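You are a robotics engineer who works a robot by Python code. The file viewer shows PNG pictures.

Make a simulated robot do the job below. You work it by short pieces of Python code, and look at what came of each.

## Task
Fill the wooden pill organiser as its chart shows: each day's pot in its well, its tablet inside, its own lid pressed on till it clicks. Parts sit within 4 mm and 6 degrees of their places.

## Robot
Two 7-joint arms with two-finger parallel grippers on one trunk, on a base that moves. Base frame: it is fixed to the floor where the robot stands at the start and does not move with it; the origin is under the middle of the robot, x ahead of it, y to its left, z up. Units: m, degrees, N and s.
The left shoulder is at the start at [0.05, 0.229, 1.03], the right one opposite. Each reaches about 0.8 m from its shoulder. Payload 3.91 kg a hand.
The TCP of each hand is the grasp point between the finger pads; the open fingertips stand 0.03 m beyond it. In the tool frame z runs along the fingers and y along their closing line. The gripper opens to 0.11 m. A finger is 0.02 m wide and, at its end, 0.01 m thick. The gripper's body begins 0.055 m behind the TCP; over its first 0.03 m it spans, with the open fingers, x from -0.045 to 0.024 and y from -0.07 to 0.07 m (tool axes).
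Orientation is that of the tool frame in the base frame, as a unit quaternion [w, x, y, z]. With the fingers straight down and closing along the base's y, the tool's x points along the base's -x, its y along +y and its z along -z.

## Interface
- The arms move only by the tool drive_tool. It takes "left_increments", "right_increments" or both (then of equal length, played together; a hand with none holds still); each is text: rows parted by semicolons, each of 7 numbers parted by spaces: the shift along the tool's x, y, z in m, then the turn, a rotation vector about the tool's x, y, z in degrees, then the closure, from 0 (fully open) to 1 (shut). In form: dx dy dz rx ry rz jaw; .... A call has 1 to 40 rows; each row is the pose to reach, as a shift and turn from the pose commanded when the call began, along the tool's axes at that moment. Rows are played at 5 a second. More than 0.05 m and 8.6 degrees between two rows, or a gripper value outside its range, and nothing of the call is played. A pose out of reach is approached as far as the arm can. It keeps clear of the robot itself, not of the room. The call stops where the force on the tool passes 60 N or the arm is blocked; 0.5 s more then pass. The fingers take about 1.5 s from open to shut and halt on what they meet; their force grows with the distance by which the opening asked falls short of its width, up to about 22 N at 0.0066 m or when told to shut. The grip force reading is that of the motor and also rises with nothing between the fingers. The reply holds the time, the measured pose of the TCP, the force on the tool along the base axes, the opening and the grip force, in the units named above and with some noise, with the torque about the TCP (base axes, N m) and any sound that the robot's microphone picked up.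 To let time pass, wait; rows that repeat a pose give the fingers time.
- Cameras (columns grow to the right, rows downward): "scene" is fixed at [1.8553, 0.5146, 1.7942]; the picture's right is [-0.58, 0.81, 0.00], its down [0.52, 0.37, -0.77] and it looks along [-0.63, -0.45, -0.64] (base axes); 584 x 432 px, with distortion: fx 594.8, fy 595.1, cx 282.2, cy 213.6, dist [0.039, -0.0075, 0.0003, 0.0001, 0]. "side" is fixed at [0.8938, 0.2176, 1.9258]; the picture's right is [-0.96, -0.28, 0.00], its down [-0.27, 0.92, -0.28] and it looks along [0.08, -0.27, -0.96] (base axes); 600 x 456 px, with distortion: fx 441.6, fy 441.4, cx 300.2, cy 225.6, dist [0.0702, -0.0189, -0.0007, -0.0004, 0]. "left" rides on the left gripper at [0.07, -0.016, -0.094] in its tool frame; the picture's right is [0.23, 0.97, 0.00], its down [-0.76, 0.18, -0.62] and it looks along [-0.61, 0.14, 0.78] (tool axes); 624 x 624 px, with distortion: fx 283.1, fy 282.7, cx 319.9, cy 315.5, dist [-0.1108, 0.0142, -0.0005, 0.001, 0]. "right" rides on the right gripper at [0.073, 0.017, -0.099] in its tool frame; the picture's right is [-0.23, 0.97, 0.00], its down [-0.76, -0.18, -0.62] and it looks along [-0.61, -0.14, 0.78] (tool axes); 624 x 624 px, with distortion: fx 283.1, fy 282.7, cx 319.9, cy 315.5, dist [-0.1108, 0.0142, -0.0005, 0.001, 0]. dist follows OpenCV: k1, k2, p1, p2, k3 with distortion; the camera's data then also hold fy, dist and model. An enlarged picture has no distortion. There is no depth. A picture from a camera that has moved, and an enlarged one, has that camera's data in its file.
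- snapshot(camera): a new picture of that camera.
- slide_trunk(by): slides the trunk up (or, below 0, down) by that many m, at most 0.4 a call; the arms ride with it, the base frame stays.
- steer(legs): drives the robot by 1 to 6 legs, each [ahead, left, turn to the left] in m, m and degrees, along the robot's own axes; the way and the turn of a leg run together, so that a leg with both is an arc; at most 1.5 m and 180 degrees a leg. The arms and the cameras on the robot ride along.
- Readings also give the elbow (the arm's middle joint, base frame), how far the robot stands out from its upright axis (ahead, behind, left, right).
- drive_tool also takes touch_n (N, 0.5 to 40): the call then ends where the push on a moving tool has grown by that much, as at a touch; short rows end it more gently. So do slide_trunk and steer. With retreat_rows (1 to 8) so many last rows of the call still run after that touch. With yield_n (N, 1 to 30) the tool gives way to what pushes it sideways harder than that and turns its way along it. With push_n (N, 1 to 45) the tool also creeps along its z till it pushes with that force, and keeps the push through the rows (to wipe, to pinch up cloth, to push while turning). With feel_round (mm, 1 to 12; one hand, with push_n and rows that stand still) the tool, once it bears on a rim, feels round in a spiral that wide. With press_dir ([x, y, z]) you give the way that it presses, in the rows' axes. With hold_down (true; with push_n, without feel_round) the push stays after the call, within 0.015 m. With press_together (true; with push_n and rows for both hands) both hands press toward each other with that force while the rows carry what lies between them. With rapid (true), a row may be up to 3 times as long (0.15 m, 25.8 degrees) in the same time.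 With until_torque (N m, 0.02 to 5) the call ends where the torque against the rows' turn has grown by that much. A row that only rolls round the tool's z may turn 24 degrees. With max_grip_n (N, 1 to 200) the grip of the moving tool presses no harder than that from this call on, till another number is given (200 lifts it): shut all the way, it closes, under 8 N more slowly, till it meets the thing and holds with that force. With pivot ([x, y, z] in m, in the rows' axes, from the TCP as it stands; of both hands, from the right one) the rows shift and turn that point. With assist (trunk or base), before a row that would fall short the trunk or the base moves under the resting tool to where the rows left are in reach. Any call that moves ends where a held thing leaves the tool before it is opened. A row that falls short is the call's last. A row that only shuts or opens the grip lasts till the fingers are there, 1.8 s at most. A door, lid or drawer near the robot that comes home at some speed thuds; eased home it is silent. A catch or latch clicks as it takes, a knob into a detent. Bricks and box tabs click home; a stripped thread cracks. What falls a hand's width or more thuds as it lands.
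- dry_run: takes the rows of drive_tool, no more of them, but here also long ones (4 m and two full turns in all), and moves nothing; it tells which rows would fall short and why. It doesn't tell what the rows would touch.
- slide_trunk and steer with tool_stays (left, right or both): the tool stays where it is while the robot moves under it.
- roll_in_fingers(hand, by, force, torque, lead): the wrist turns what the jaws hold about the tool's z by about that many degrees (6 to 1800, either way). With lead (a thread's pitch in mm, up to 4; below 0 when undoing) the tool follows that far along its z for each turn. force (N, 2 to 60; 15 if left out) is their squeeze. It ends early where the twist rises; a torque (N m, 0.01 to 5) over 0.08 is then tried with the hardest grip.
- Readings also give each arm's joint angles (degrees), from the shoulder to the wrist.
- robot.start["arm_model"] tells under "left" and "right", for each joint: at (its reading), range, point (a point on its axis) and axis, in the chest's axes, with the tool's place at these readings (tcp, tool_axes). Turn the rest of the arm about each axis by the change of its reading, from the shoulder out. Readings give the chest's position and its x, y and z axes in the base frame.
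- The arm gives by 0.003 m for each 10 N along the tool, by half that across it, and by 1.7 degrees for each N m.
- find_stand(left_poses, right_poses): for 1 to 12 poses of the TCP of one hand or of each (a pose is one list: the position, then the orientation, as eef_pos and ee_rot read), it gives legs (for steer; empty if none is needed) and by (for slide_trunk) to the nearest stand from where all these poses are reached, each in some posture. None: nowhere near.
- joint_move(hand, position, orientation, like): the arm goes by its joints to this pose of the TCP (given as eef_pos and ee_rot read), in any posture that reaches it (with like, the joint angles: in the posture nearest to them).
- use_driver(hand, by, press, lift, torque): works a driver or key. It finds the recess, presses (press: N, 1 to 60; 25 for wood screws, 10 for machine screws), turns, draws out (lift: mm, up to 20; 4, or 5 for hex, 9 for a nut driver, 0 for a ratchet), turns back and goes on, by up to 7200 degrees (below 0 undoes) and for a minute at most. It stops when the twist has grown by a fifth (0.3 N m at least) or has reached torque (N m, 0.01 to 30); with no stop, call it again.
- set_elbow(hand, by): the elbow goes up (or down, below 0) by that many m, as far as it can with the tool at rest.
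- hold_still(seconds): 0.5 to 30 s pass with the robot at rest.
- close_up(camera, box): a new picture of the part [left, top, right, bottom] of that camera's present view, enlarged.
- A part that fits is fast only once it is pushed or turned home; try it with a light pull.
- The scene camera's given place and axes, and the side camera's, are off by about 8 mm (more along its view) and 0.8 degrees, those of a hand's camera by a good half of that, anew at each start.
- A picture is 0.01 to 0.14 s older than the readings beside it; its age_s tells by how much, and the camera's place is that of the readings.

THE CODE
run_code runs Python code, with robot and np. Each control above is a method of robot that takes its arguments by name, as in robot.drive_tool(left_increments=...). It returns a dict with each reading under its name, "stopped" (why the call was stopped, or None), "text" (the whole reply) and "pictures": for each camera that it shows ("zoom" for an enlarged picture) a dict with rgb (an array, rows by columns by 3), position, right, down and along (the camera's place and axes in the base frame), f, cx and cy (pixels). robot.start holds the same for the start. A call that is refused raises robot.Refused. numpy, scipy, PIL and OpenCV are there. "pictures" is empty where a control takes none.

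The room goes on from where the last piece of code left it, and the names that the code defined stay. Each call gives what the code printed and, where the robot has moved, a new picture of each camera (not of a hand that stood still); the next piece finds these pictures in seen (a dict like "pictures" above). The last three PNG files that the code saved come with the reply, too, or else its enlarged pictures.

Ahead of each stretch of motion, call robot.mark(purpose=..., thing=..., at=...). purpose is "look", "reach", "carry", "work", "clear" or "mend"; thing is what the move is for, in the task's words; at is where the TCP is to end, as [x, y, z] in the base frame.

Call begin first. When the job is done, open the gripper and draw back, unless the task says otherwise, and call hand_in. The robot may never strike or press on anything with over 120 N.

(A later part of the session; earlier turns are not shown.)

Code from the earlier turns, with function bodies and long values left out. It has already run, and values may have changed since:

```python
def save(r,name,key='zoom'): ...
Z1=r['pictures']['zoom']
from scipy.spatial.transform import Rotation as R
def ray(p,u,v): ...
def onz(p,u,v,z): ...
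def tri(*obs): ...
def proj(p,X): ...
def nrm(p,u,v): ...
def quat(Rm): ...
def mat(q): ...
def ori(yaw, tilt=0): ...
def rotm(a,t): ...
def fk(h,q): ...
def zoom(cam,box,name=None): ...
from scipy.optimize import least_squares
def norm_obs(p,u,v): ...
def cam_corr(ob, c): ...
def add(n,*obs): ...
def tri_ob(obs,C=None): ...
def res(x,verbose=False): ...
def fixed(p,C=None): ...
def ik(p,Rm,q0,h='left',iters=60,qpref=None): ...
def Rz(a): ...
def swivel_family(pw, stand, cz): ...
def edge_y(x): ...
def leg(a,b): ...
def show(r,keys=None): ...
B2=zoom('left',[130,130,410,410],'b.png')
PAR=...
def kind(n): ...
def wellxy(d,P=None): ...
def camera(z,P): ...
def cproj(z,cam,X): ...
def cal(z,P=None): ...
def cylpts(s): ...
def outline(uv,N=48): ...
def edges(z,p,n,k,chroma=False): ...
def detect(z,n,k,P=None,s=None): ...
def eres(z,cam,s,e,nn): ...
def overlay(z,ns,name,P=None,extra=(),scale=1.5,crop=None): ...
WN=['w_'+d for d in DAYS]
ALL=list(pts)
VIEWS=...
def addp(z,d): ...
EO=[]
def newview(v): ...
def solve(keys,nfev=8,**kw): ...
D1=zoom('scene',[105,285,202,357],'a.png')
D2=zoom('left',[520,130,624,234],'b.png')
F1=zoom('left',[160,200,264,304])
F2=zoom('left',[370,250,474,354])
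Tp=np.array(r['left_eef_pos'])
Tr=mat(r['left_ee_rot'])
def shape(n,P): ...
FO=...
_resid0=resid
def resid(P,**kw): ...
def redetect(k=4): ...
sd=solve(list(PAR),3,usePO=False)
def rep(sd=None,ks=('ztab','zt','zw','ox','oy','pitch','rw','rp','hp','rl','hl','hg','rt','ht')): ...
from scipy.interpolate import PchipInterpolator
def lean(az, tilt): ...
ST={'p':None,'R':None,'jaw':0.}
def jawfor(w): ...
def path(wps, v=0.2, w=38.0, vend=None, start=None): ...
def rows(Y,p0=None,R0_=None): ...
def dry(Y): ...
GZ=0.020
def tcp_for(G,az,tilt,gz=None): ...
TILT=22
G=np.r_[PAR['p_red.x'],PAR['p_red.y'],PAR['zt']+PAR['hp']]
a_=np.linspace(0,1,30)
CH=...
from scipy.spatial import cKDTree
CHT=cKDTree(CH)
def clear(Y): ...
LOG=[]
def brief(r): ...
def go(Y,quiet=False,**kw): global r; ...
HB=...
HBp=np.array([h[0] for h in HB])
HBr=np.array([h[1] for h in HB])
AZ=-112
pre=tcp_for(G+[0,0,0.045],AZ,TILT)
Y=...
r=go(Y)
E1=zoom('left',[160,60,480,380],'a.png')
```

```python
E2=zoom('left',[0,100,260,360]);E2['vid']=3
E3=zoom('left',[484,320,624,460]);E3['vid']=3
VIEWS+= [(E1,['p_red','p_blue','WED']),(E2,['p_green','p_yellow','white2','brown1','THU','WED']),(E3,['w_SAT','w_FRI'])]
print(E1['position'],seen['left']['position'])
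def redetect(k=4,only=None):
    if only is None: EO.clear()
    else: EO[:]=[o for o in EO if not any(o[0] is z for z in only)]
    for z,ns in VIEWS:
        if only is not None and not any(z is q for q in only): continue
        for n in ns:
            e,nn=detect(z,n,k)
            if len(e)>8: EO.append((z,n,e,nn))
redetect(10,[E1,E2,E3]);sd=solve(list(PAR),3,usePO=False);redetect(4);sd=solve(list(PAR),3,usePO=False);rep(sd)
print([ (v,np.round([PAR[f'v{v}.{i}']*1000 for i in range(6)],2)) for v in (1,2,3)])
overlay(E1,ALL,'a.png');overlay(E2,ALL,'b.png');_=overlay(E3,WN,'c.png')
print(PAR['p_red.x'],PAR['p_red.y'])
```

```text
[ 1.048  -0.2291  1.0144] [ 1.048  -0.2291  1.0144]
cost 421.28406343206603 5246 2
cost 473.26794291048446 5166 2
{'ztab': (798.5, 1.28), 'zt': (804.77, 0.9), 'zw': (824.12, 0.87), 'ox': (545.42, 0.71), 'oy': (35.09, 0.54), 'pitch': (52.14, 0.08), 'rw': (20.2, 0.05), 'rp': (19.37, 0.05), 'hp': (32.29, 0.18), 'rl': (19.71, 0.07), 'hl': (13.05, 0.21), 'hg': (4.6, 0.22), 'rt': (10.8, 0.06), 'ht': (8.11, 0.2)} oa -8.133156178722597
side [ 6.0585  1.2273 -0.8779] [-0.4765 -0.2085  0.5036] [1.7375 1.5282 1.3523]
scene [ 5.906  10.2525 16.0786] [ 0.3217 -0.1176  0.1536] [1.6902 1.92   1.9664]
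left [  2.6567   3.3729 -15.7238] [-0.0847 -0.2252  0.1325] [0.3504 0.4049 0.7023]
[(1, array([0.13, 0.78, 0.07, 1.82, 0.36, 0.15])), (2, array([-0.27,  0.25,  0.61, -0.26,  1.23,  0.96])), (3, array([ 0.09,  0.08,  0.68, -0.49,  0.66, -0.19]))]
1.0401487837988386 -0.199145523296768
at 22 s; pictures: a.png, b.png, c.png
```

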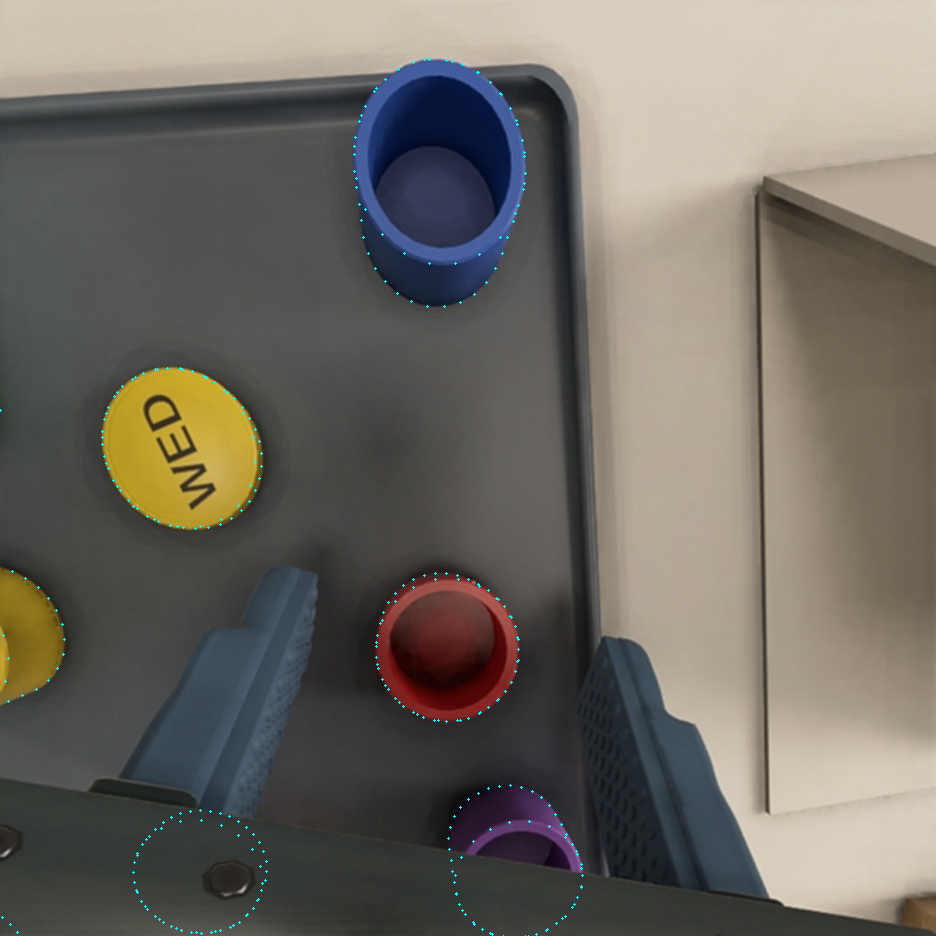

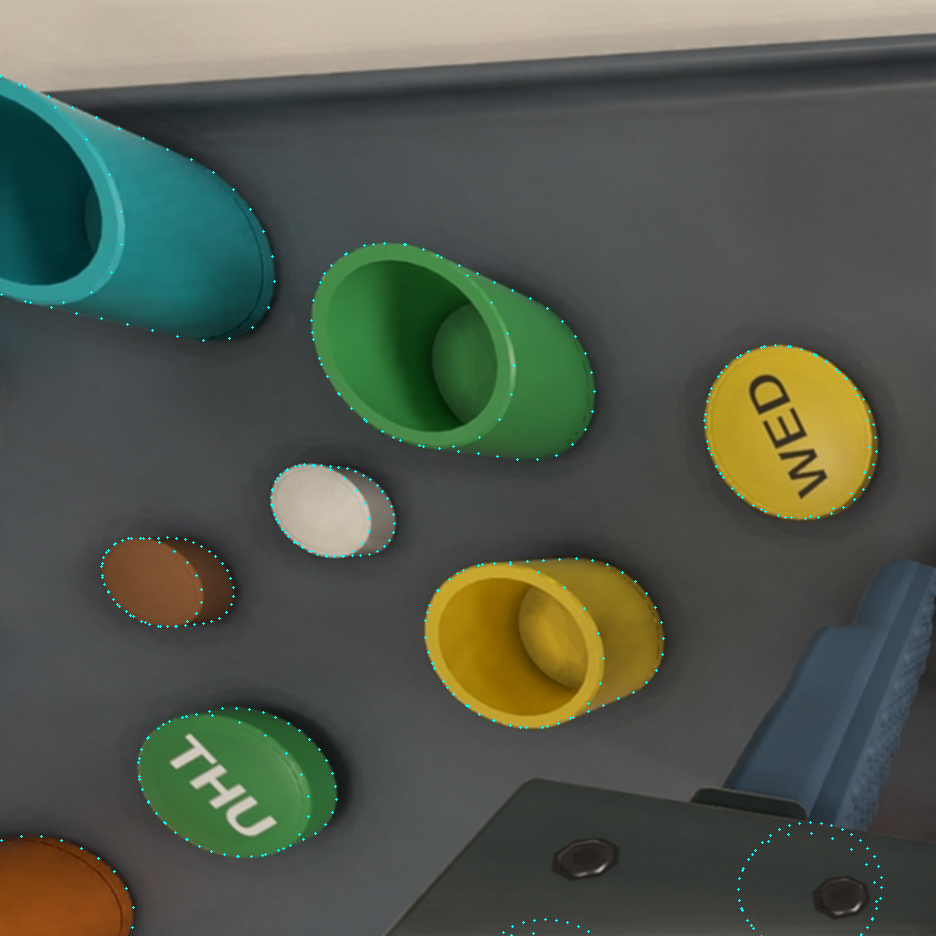

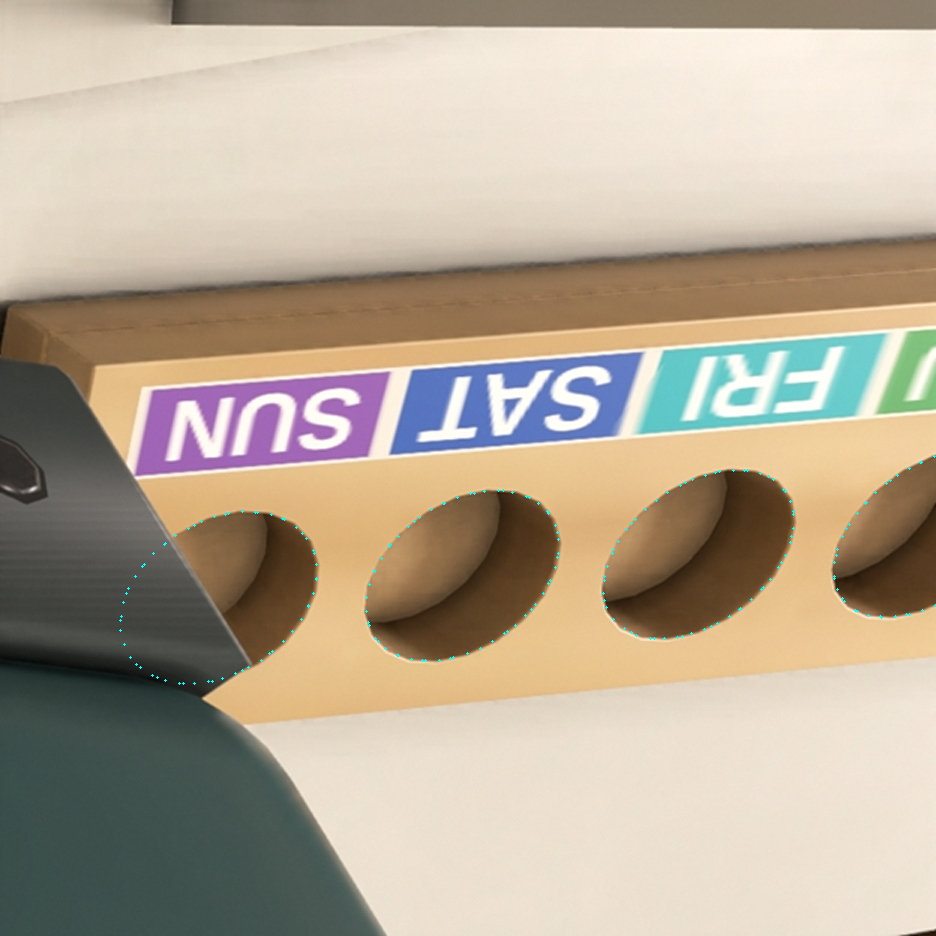

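```python
for d,ps in (('SAT',[(498,510),(480,565),(440,603),(390,622)]),('FRI',[(725,490),(705,543),(660,585),(620,599)])):
    out=[]
    for u,v in ps:
        zs=np.linspace(0.80,0.82,201);e=[abs(np.linalg.norm(onz(cal(E3),u/1.5,v/1.5,z)[:2]-wellxy(d))-PAR['rw']) for z in zs]
        out.append(zs[np.argmin(e)])
    print(d,np.round(out,4))
# inner radius of a pot
for u,v in [(371,170),(510,165),(440,76),(443,247)]:
    print(np.linalg.norm(onz(cal(E1),u/1.5,v/1.5,PAR['zt']+PAR['hp'])[:2]-[PAR['p_blue.x'],PAR['p_blue.y']]))
```

```text
SAT [0.8122 0.8127 0.813  0.8132]
FRI [0.8123 0.8126 0.813  0.8129]
0.015590110156002309
0.016039668946872053
0.01628548354674813
0.015986848216452
at 22 s; pictures: none, as the robot has not moved
```

```python
def anchor(v=None):
    ST['p']=np.array(r['left_eef_pos'],float)
def objxy(n): return np.array([PAR[n+'.x'],PAR[n+'.y']])
def shut(jaw=1.,n=1):
    return np.array([np.r_[ST['p'],ST['az'],ST['tilt'],jaw]]*n)
def withjaw(Y,jaw,n=1):
    y=Y[-1].copy();y[5]=jaw;return np.vstack([Y]+[y]*n)
anchor()
G=np.r_[objxy('p_red'),PAR['zt']+PAR['hp']-0.003]
Y=path([(tcp_for(G,AZ,TILT),AZ,TILT,jawfor(.054))],v=0.06)
Y=withjaw(Y,1.)
r=go(Y)
H1=zoom('left',[230,190,400,360]);H1['vid']=4;newview(4)
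_=overlay(H1,['p_red'],'a.png')
```

```text
t=24.0 stop=None pos=[1.0396, -0.1897, 0.8515] err_mm=[-3.4  2.5 -1.1] err_deg=[ 0.17  0.09 -0.03] F=[1.4, -0.2, 0.2] T=[0.01, -0.01, -0.01] w=0.0381 gf=22.0
   q=[105.2, 97.2, -118.4, 106.2, -110.8, 61.0, 43.5] elbow=[1.3105, 0.0392, 1.0947] chest=[0.9897, 0.4722, 1.1079] left joints allow a turn about the tool's z of: [210.0, -130.0]
at 24 s; pictures: scene, left, side, a.png
```

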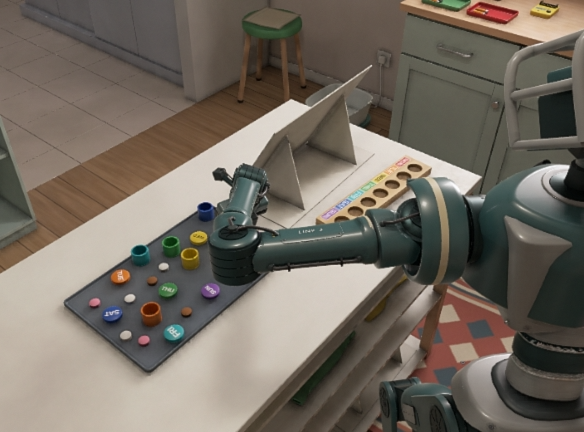

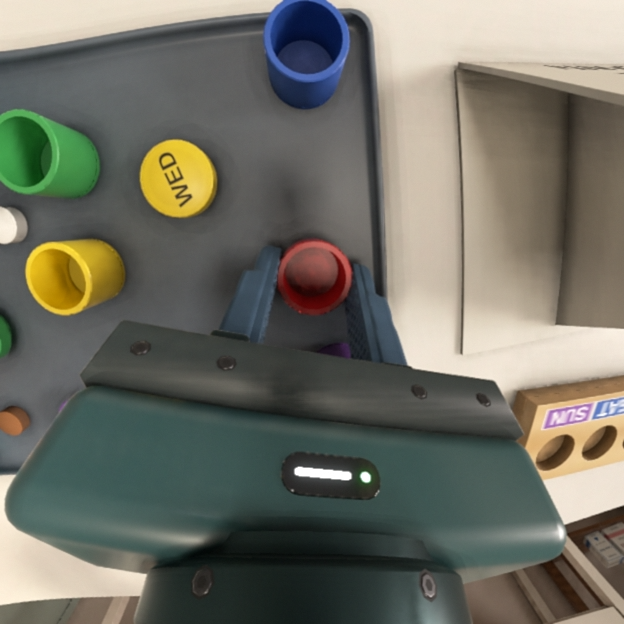

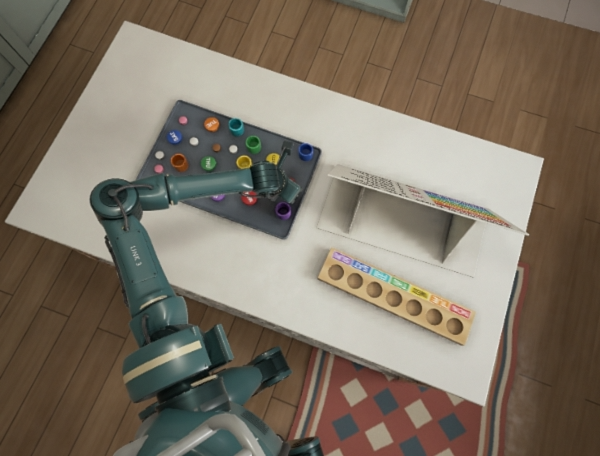

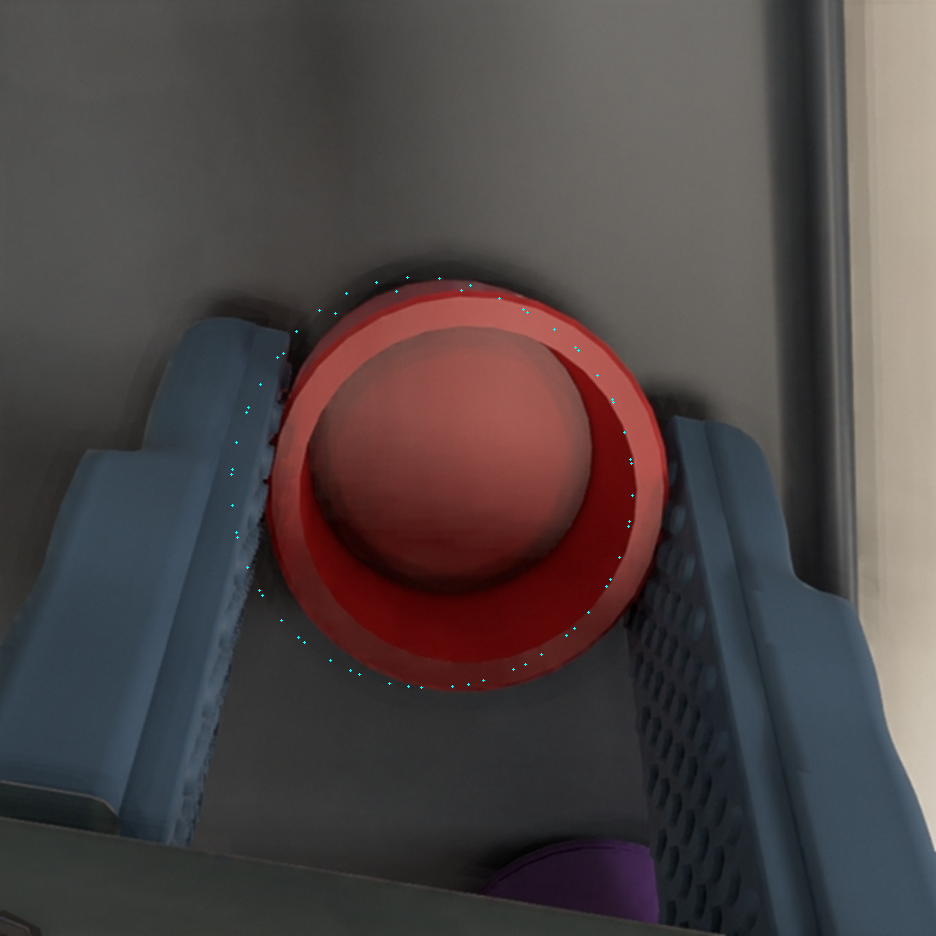

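```python
def skew(v): return np.array([[0,-v[2],v[1]],[v[2],0,-v[0]],[-v[1],v[0],0]])
KF={'P':np.diag([.0006**2]*3+[np.radians(.1)**2]*3)}
ST['p']=ST['p']+np.array([-2.6,2.7,-1.3])/1000+0.5*np.array([-.8,-.2,.2])/1000
ST['R']=R.from_rotvec(np.radians([.11,.05,-.07])).as_matrix()@ST['R']
def kf_update(r,sp=0.0008,sr=0.15):
    z=np.r_[np.array(r['left_eef_pos'])-ST['p'],R.from_matrix(mat(r['left_ee_rot'])@ST['R'].T).as_rotvec()]
    K=KF['P']@np.linalg.inv(KF['P']+np.diag([sp**2]*3+[np.radians(sr)**2]*3));d=K@z
    KF['P']=(np.eye(6)-K)@KF['P'];ST['p']=ST['p']+d[:3];ST['R']=R.from_rotvec(d[3:]).as_matrix()@ST['R']
def go(Y,quiet=False,sp=0.0012,**kw):
    global r
    assert len(Y)<=40,len(Y)
    c=clear(Y); assert c>0.015,('chart clearance',c)
    r=robot.drive_tool(left_increments=rows(Y),**kw)
    y=Y[-1];F=np.eye(6);F[:3,3:]=-skew(y[:3]-ST['p']);KF['P']=F@KF['P']@F.T+np.diag([.0002**2]*3+[np.radians(.02)**2]*3)
    ST.update(p=y[:3].copy(),R=lean(y[3],y[4]),az=y[3],tilt=y[4],jaw=y[5])
    LOG.append((y.copy(),{k:v for k,v in r.items() if k!='pictures'}))
    if not quiet: brief(r)
    if r['stopped']:
        KF['P']=np.diag([.05**2]*3+[np.radians(.2)**2]*3);kf_update(r,0.0008)
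    elif sp: kf_update(r,sp)
    return r
def path(wps,v=0.2,w=38.,start=None,soft=True):
    s0=start or (ST['p'],ST['az'],ST['tilt'],ST['jaw'])
    Q=np.array([np.r_[a[0],a[1],a[2],a[3]] for a in [s0]+list(wps)],float)
    vs=[a[4] if len(a)>4 else v for a in wps]
    d=np.diff(Q,axis=0);T=np.maximum.reduce([np.linalg.norm(d[:,:3],axis=1)/vs,np.hypot(d[:,3],d[:,4])/w,np.full(len(d),0.05)])
    t=np.r_[0,np.cumsum(T)]
    f=PchipInterpolator(t,Q) if len(Q)>2 else (lambda u: Q[0]+np.outer(u/t[-1],d[0]))
    n=max(1,int(np.ceil(t[-1]/0.2)))+(2 if soft and t[-1]>.5 else 0)
    while True:
        vel=np.ones(n)
        if soft and n>6: vel[0]=.5;vel[-3:]=[.7,.4,.15]
        elif soft and n>2: vel[0]=.7;vel[-1]=.4
        u=np.r_[0,np.cumsum(vel)]/vel.sum()
        Y=f(u*t[-1]);dd=np.diff(Y,axis=0)
        if np.linalg.norm(dd[:,:3],axis=1).max()<0.049 and np.hypot(dd[:,3],dd[:,4]).max()<8.3: break
        n+=1
    return Y[1:]
def toolpose(z):
    # tool pose that belongs to a left-camera picture (from its nominal camera pose)
    A=camera(z,dict(PAR,**{f'left.{i}':0. for i in range(6)}));o=np.array(z['position']);M=z['_A']
    Rt=M.T@CAM_R; return o-Rt@CAM_P,Rt
_A=[];_p=[]
for z,rr in ((E1,LOG[0][1]),(H1,LOG[1][1])):
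    camera(z,PAR);Rt=mat(rr['left_ee_rot']);_A.append(z['_A']@Rt);_p.append(Rt.T@(np.array(z['position'])-rr['left_eef_pos']))
print(_A,_p)
U,_,Vt=np.linalg.svd(np.mean(_A,0));CAM_R=U@Vt;CAM_P=np.mean(_p,0)
def ring_fit(z,x0,rads,k=(12,5,3),mask=None,free_z=True):
    # horizontal rings (radius, dz) round a common axis; returns centre x,y,z
    cam=camera(z,PAR);x=np.array(x0,float)
    for kk in k:
        E=[]
        for rr,dz in rads:
            p,nn=outline(cproj(z,cam,cylpts((x[0],x[1],rr,x[2]+dz,x[2]+dz))),72);e,nn=edges(z,p,nn,kk);E.append((rr,dz,e,nn))
        def f(y):
            zz=y[2] if free_z else x0[2]
            return np.concatenate([eres(z,cam,(y[0],y[1],rr,zz+dz,zz+dz),e,nn) for rr,dz,e,nn in E]+[[(y[2]-x0[2])/.002]])
        s=least_squares(f,x,loss='cauchy',f_scale=1.,x_scale=1e-3,diff_step=1e-5);x=s.x
    return x,float(np.median(np.abs(s.fun)))
ZR=PAR['zt']+PAR['hp']
c0_=onz(cal(H1),468/1.5,493/1.5,ZR)
c,e=ring_fit(H1,c0_,[(0.016,0)],k=(6,3),free_z=False);print(c,e)
for u,v in [(468,327),(468,662),(300,493),(636,493),(468,293),(468,692)]: print(np.linalg.norm(onz(cal(H1),u/1.5,v/1.5,ZR)-c))
tp,Rt=toolpose(H1);INH=Rt.T@(c-tp);print('rim in tool',INH)
_=overlay(H1,[],'a.png',extra=[(c[0],c[1],.016,c[2],c[2]),(c[0],c[1],PAR['rp'],c[2]-PAR['hp'],c[2])])
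AZW=np.degrees(PAR['oa'])-180
def tcp_in(Pw,az,tilt,inh): return np.array(Pw)-lean(az,tilt)@inh
hov=tcp_in(np.r_[wellxy('MON'),PAR['zw']+PAR['hp']+0.008],AZW,TILT,INH)
p=ST['p']
Y=path([(p+[0,0,0.05],AZ,TILT,1,.12),(np.array([0.99,-0.07,0.93]),-145,TILT,1),(np.array([0.85,0.0,0.93]),-175,TILT,1),(hov+[0.04,0,0.025],AZW,TILT,1),(hov,AZW,TILT,1,.08)]);print(len(Y),clear(Y),dry(Y))
```

```text
[array([[ 0.2293,  0.9734,  0.0002],
       [-0.7624,  0.1797, -0.6216],
       [-0.6051,  0.1424,  0.7833]]), array([[ 0.2262,  0.9741,  0.0014],
       [-0.7614,  0.1777, -0.6235],
       [-0.6076,  0.1399,  0.7818]])] [array([ 0.0694, -0.0151, -0.0937]), array([ 0.0699, -0.0166, -0.0949])]
[ 1.0369 -0.1985  0.8371] 0.5931312496844612
0.01581192931207882
0.016826202134693925
0.01612964895751061
0.016461944542462126
0.018893102526166126
0.0199674367061016
rim in tool [0.0031 0.0001 0.0175]
27 0.037252758333639516 every row is in reach
at 24 s; pictures: scene, side, a.png
```

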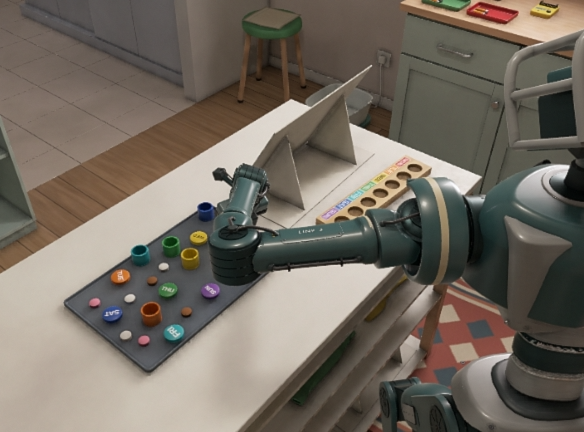

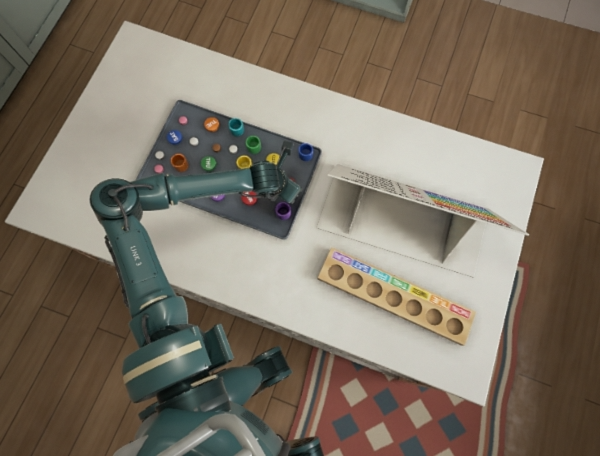

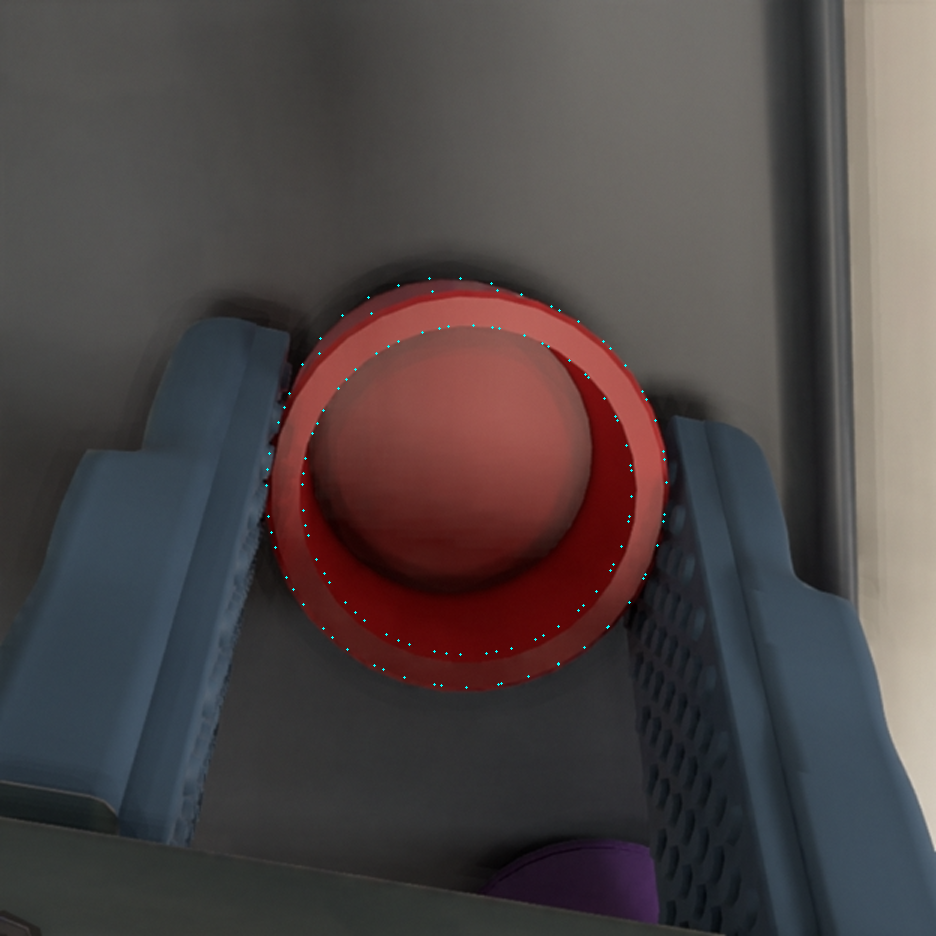

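```python
CAM_R=np.array([[0.2282,0.9736,0],[-0.7612,0.1784,-0.6234],[-0.607,0.1423,0.7818]]);U,_,Vt=np.linalg.svd(CAM_R);CAM_R=U@Vt;CAM_P=np.array([0.07,-0.016,-0.094])
RI=0.0163
c,e=ring_fit(H1,c0_,[(RI,0)],k=(6,3),free_z=False);tp,Rt=toolpose(H1);INH=Rt.T@(c-tp);print(c,e,INH)
hov=tcp_in(np.r_[wellxy('MON'),PAR['zw']+PAR['hp']+0.008],AZW,TILT,INH)
p=ST['p']
Y=path([(p+[0,0,0.05],AZ,TILT,1,.12),(np.array([1.0,-0.06,0.93]),-145,TILT,1),(np.array([0.85,0.01,0.93]),-175,TILT,1),(hov+[0.04,0,0.025],AZW,TILT,1),(hov,AZW,TILT,1,.08)]);print(len(Y),clear(Y))
robot.mark(purpose='carry',thing="Monday's pot",at=list(map(float,hov-[0,0,0.02])))
r=go(Y)
print({k:v['position'] for k,v in r['pictures'].items()})
H2=zoom('left',[170,120,450,400]);H2['vid']=5;newview(5);print(H2['position'],toolpose(H2)[0])
tp,Rt=toolpose(H2);c=tp+Rt@INH
_=overlay(H2,WN,'a.png',extra=[(c[0],c[1],RI,c[2],c[2])])
```

```text
[ 1.0369 -0.1981  0.8371] 0.3208110625958511 [0.003  0.0003 0.0176]
27 0.04932146193077265
t=29.8 stop=None pos=[0.5546, 0.033, 0.8806] err_mm=[-0.1 -0.5  1. ] err_deg=[-0.23 -0.02  0.35] F=[-0.8, 0.1, -0.3] T=[0.02, 0.0, 0.0] w=0.0381 gf=22.3
   q=[92.8, 18.2, -106.5, 65.8, -80.4, 54.9, -1.9] elbow=[0.919, 0.0087, 1.1229] chest=[0.99, 0.4723, 1.1112] left joints allow a turn about the tool's z of: [170.0, -180.0]
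{}
[0.5229 0.0209 0.9939] [0.5543 0.0323 0.8804]
at 30 s; pictures: scene, left, side, a.png
```

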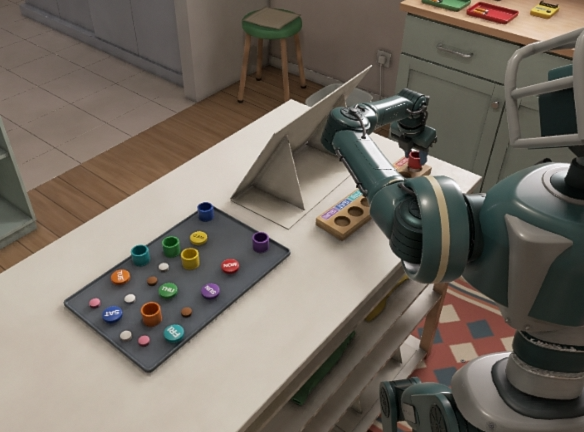

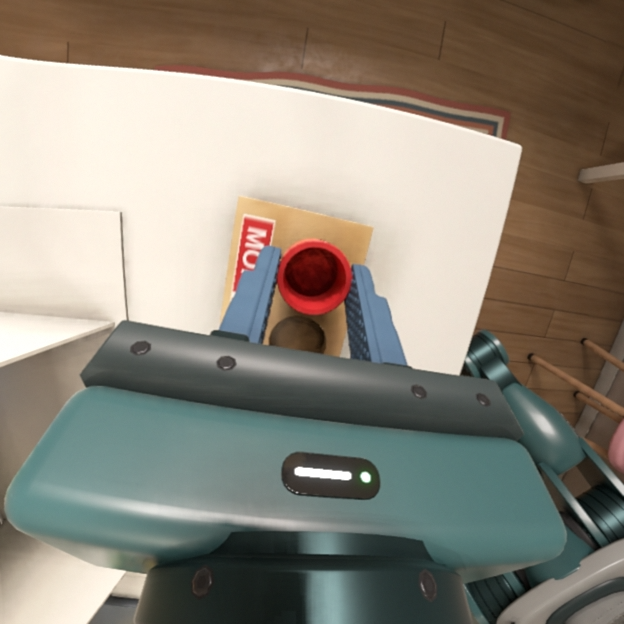

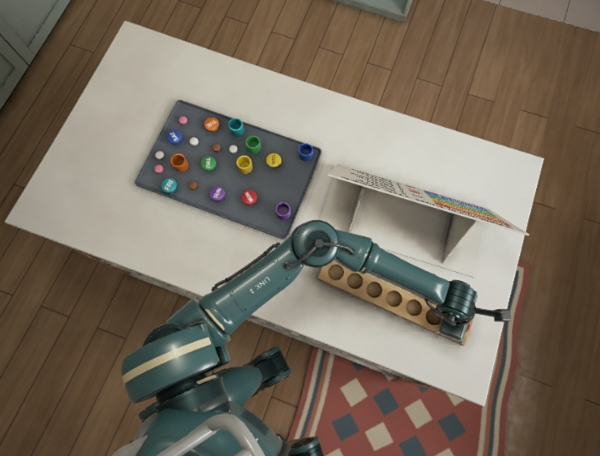

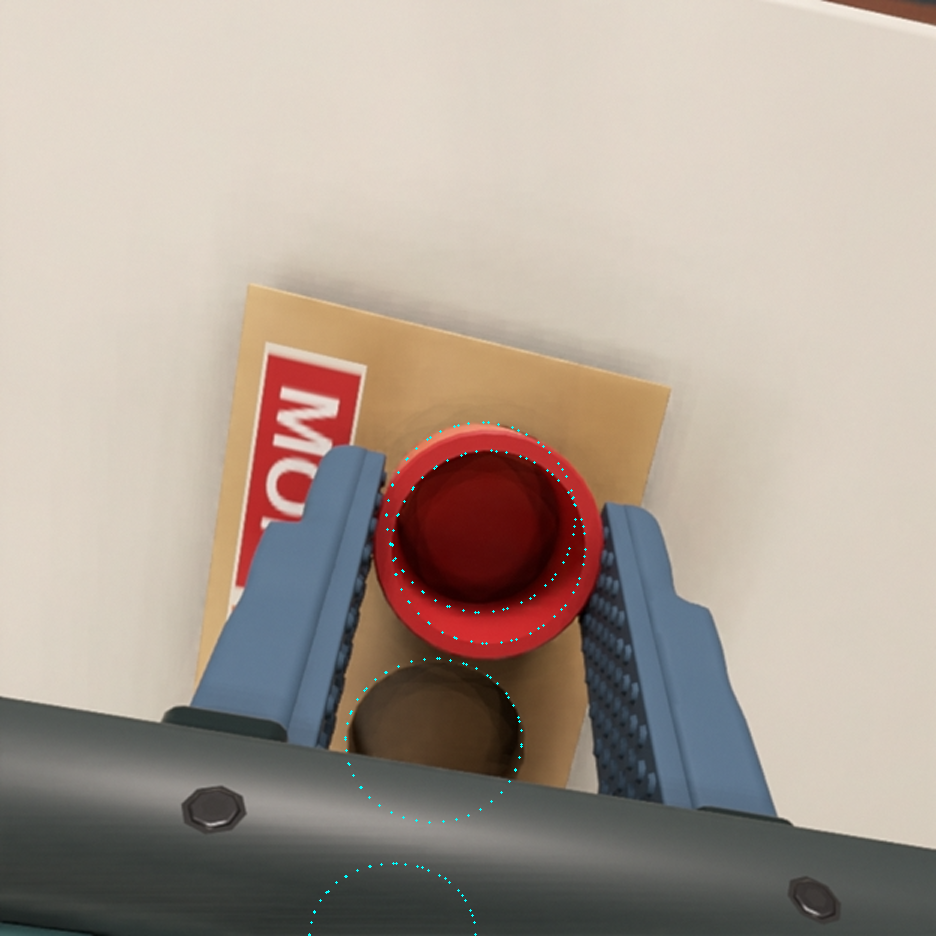

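```python
def free_px(z,e):
    # true where a pixel of a left-camera zoom is not on the gripper's body
    x=(e[:,0]-z['cx'])/z['f']*283.1+319.9;y=(e[:,1]-z['cy'])/z['f']*282.7+315.5
    return (y<322+(x-118)*(59/385)-3)|(x>560)|(x<60)
_det0=detect
def detect(z,n,k,P=None,s=None):
    e,nn=_det0(z,n,k,P,s)
    if z['cam']=='left' and z.get('vid',0)>3: m=free_px(z,e);e,nn=e[m],nn[m]
    return e,nn
def fit_obj(z,n,ks=(12,5,3),P=None,s0=None):
    P=P or PAR;s=list(s0 or shape(n,P));cam=camera(z,P)
    for k in ks:
        e,nn=detect(z,n,k,P,tuple(s))
        f=lambda x: eres(z,cam,(x[0],x[1],*s[2:]),e,nn)
        o=least_squares(f,s[:2],loss='cauchy',f_scale=1.,x_scale=1e-3,diff_step=1e-5);s[:2]=o.x
    return np.array(s[:2]),float(np.median(np.abs(o.fun))),len(e)
H3=zoom('left',[240,220,380,360]);H3['vid']=5
w,e,n_=fit_obj(H3,'w_TUE');print(w,e,n_,(w-wellxy('TUE'))*1000)
c2,e=ring_fit(H3,c,[(RI,0),(PAR['rp'],-0.0004)],k=(5,3),free_z=False);print(c2,e,(c2-c)*1000)
_=overlay(H3,[],'a.png',extra=[(c2[0],c2[1],RI,c2[2],c2[2]),(c2[0],c2[1],PAR['rp'],c2[2]-PAR['hp'],c2[2]),(c2[0],c2[1],RI,c2[2]-.0295,c2[2]-.0295),(*w,PAR['rw'],PAR['zw'],PAR['zw'])])
print('corners',[onz(cal(H2),u/1.5,v/1.5,PAR['zw']) for u,v in[(248,285),(671,387)]])
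print('corners B2',[onz(cal(B2),u/1.5,v/1.5,PAR['zw']) for u,v in[(306,613),(914,313),(854,131)]])
Hs=zoom('scene',[365,120,462,192],'b.png')
```

```text
[0.5979 0.0283] 0.46293401132288636 26 [0.8437 0.5751]
[0.545  0.0339 0.8652] 0.9910973933363465 [-0.0544  0.0215  0.    ]
corners [array([ 0.5031, -0.0134,  0.8241]), array([0.5153, 0.0728, 0.8241])]
corners B2 [array([ 0.5041, -0.0145,  0.8241]), array([ 0.8822, -0.0687,  0.8241]), array([0.8951, 0.0168, 0.8241])]
at 30 s; pictures: a.png, b.png
```

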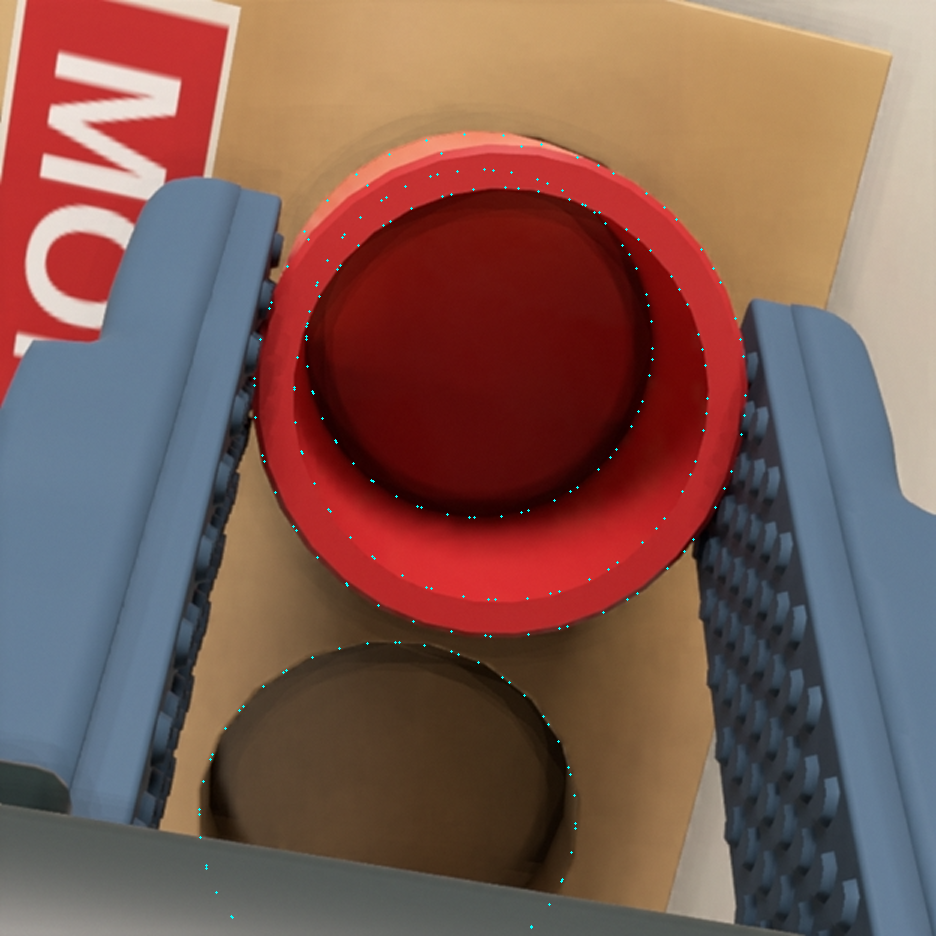

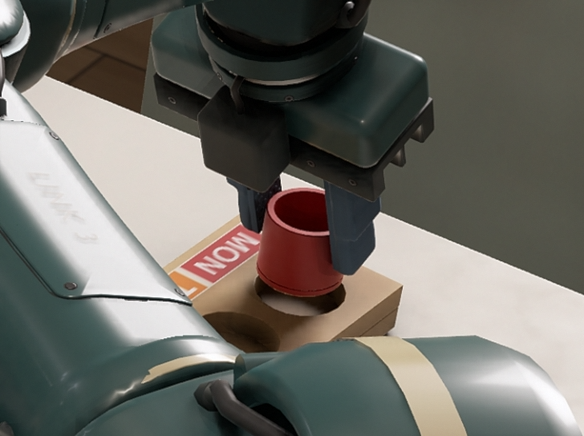

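```python
H4=zoom('left',[270,205,374,309],'a.png');H4['vid']=5
e,nn=detect(H3,'w_TUE',3,PAR,(*w,PAR['rw'],PAR['zw'],PAR['zw']))
dv=np.array([np.cos(PAR['oa']),np.sin(PAR['oa'])])
for dz in (-.001,0,.001,.002):
    cam=camera(H3,PAR);z_=PAR['zw']+dz
    o=least_squares(lambda x: eres(H3,cam,(x[0],x[1],PAR['rw'],z_,z_),e,nn),w,loss='cauchy',x_scale=1e-3,diff_step=1e-5)
    m=o.x-dv*PAR['pitch']
    print(dz,o.cost,(m-c2[:2])*1000,[round(float(np.linalg.norm(onz(cal(H3),u/1.5,v/1.5,z_)[:2]-m))*1000,2) for u,v in[(535,135),(570,147),(604,163)]])
```

```text
-0.001 7.623483878872236 [1.5678 1.7804] [21.11, 21.05, 21.25]
0 6.50312790039067 [1.29  1.775] [20.84, 20.78, 20.98]
0.001 5.684518919020075 [1.0143 1.7577] [20.58, 20.52, 20.72]
0.002 5.1865333820593165 [0.7365 1.7295] [20.32, 20.26, 20.45]
at 30 s; pictures: a.png
```

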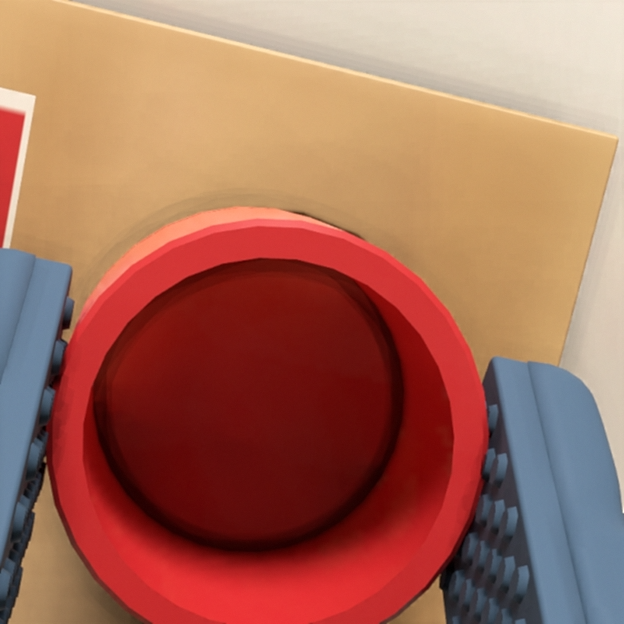

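```python
def rel(d,v=0.03,jaw=None,n=None):
    j=ST['jaw'] if jaw is None else jaw
    if n: return np.array([np.r_[ST['p']+np.array(d)*(i+1)/n,ST['az'],ST['tilt'],j] for i in range(n)])
    return path([(ST['p']+np.array(d),ST['az'],ST['tilt'],j)],v=v)
r=go(rel([0.0007,0.0017,-0.004],n=2))
H3=zoom('left',[240,220,380,360]);H3['vid']=6;newview(6)
tp,Rt=toolpose(H3);c=tp+Rt@INH;print(tp-ST['p'])
w,e,n_=fit_obj(H3,'w_TUE',s0=(*wellxy('TUE'),PAR['rw'],PAR['zw']+.002,PAR['zw']+.002));print(w,e,n_,(w-dv*PAR['pitch']-c[:2])*1000)
_=overlay(H3,[],'a.png',extra=[(c[0],c[1],RI,c[2],c[2]),(*w,PAR['rw'],PAR['zw']+.002,PAR['zw']+.002)])
```

```text
t=30.5 stop=None pos=[0.5558, 0.036, 0.8761] err_mm=[0.7 1.5 0.3] err_deg=[-0.22  0.09 -0.23] F=[0.3, -0.8, -0.2] T=[0.02, -0.02, -0.01] w=0.0381 gf=21.5
   q=[92.4, 18.1, -106.6, 66.1, -80.7, 54.4, -2.1] elbow=[0.9182, 0.0119, 1.117] chest=[0.99, 0.4724, 1.1112] left joints allow a turn about the tool's z of: [170.0, -180.0]
[0.0006 0.     0.0008]
[0.5991 0.0287] 0.43048177674027244 25 [ 0.7274 -0.6178]
at 31 s; pictures: scene, left, side, a.png
```

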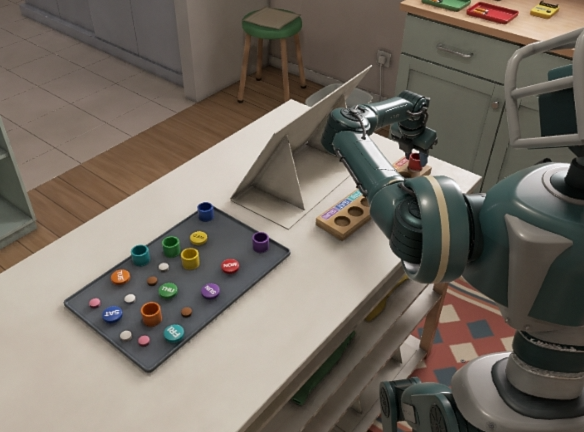

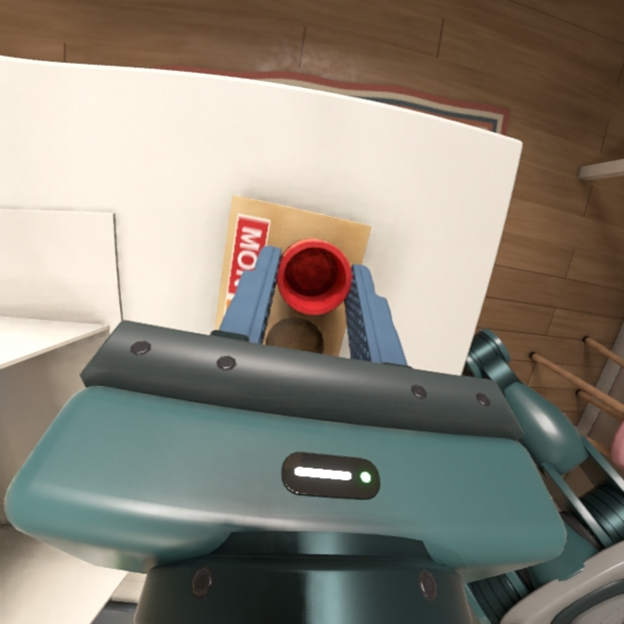

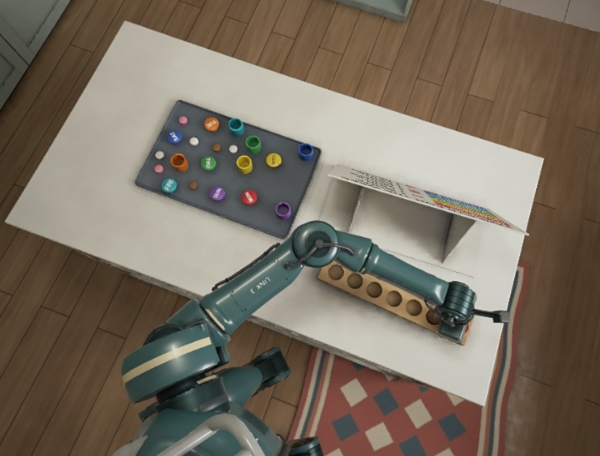

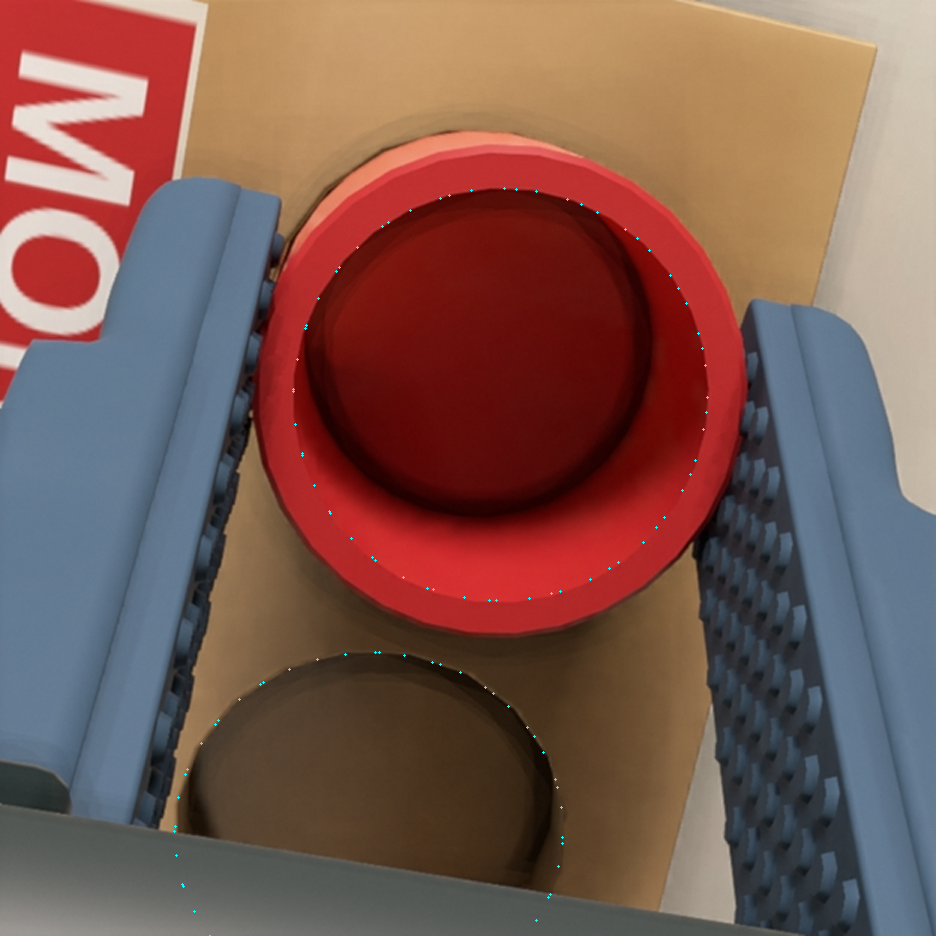

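```python
p0=ST['p'].copy()
Y=np.array([np.r_[p0+[0.0004,-0.0006,-d],ST['az'],ST['tilt'],1] for d in (0.001,0.003,0.006,0.010,0.013,0.015,0.017,0.018)])
r=go(Y,touch_n=3.)
print(np.array(r['left_eef_pos'])-p0)
H3=zoom('left',[240,220,380,360],'a.png');print(toolpose(H3)[0]-p0)
```

```text
t=32.0 stop=stopped in row 5 (left hand): the force on the tool changed by as much as was asked; the commanded pose now lies on the row's line, as far along as the tool got pos=[0.5565, 0.0349, 0.8686] err_mm=[ 0.7  0.4 10.7] err_deg=[-0.2   0.09 -0.12] F=[1.2, 0.1, 0.7] T=[0.01, 0.02, -0.01] w=0.0381 gf=22.2
   q=[91.7, 18.4, -106.7, 66.0, -81.0, 53.9, -2.3] elbow=[0.9186, 0.0109, 1.1135] chest=[0.99, 0.4725, 1.1112] left joints allow a turn about the tool's z of: [170.0, -180.0] stopped in row 5 (left hand): the force on the tool changed by as much as was asked; the commanded pose now lies on the row's line, as far along as the tool got
[ 0.0011 -0.0002 -0.0073]
[ 0.0014 -0.0019 -0.0063]
at 32 s; pictures: scene, left, side, a.png
```

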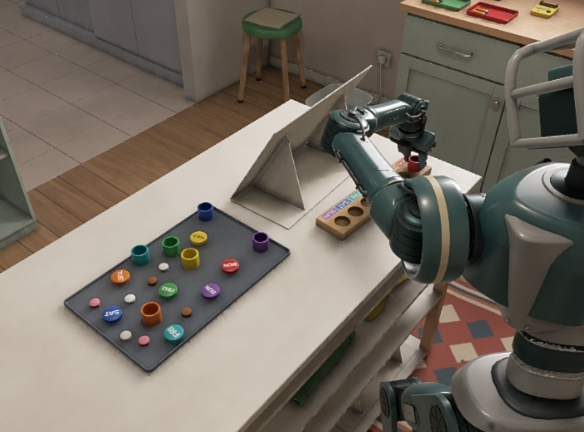

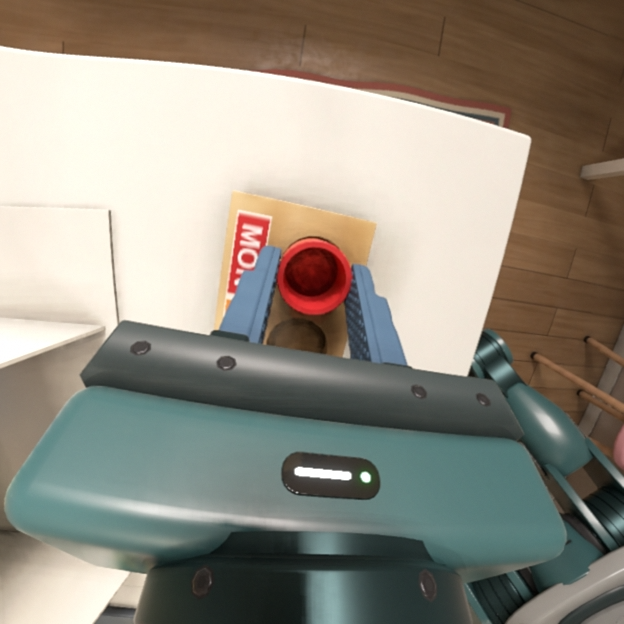

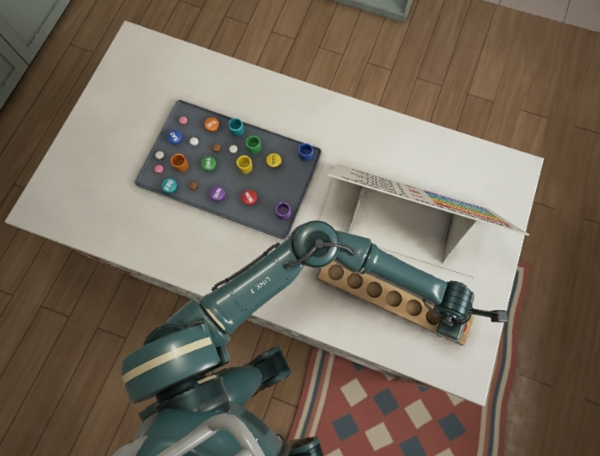

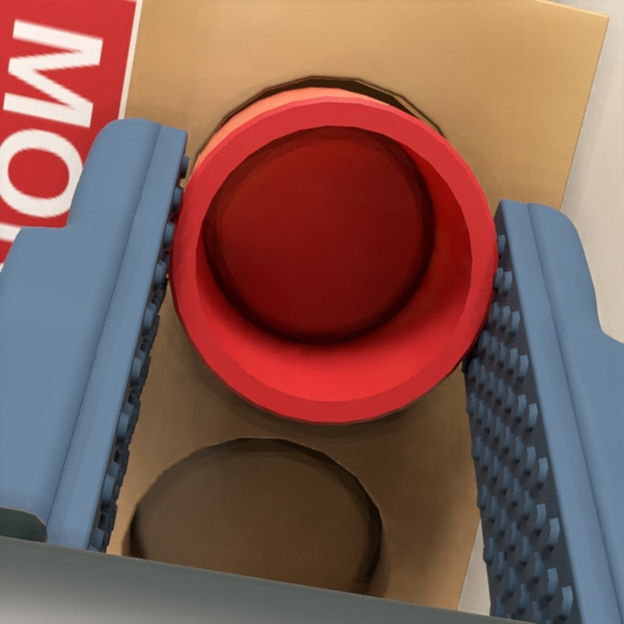

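```python
tp,Rt=toolpose(H3);c=tp+Rt@INH
c2,e=ring_fit(H3,c,[(RI,0),(PAR['rp'],-0.0004)],k=(5,3),free_z=False);print(c2,e,(c2-c)*1000)
z_=c2[2]-PAR['hp']
Pp=np.array([onz(cal(H3),u,v,z_)[:2] for u,v in[(222,122),(262,91),(290,80),(322,76),(355,79),(385,89),(415,106),(440,131)]])
o=least_squares(lambda x:np.linalg.norm(Pp-x,axis=1)-PAR['rw'],c2[:2]);print(z_,(o.x-c2[:2])*1000,o.fun*1000)
w,e,n_=fit_obj(H3,'w_TUE',s0=(*wellxy('TUE'),PAR['rw'],z_,z_));print(w,e,n_,(w-dv*PAR['pitch']-c2[:2])*1000)
_=overlay(H3,[],'a.png',extra=[(c2[0],c2[1],RI,c2[2],c2[2]),(c2[0],c2[1],PAR['rp'],z_,z_),(*w,PAR['rw'],z_,z_),(c2[0],c2[1],RI,c2[2]-.0295,c2[2]-.0295)])
Hs=zoom('scene',[365,120,462,192],'b.png')
```

```text
[0.5474 0.0349 0.8544] 0.9783629418735069 [-0.0985  0.0504  0.    ]
0.8221498981347396 [-0.9696  1.2237] [ 0.0441  0.054   0.0598 -0.0573 -0.0942 -0.1221  0.0528  0.1331]
[0.5991 0.0283] 0.5921017007779845 24 [0.0828 0.7458]
at 32 s; pictures: a.png, b.png
```

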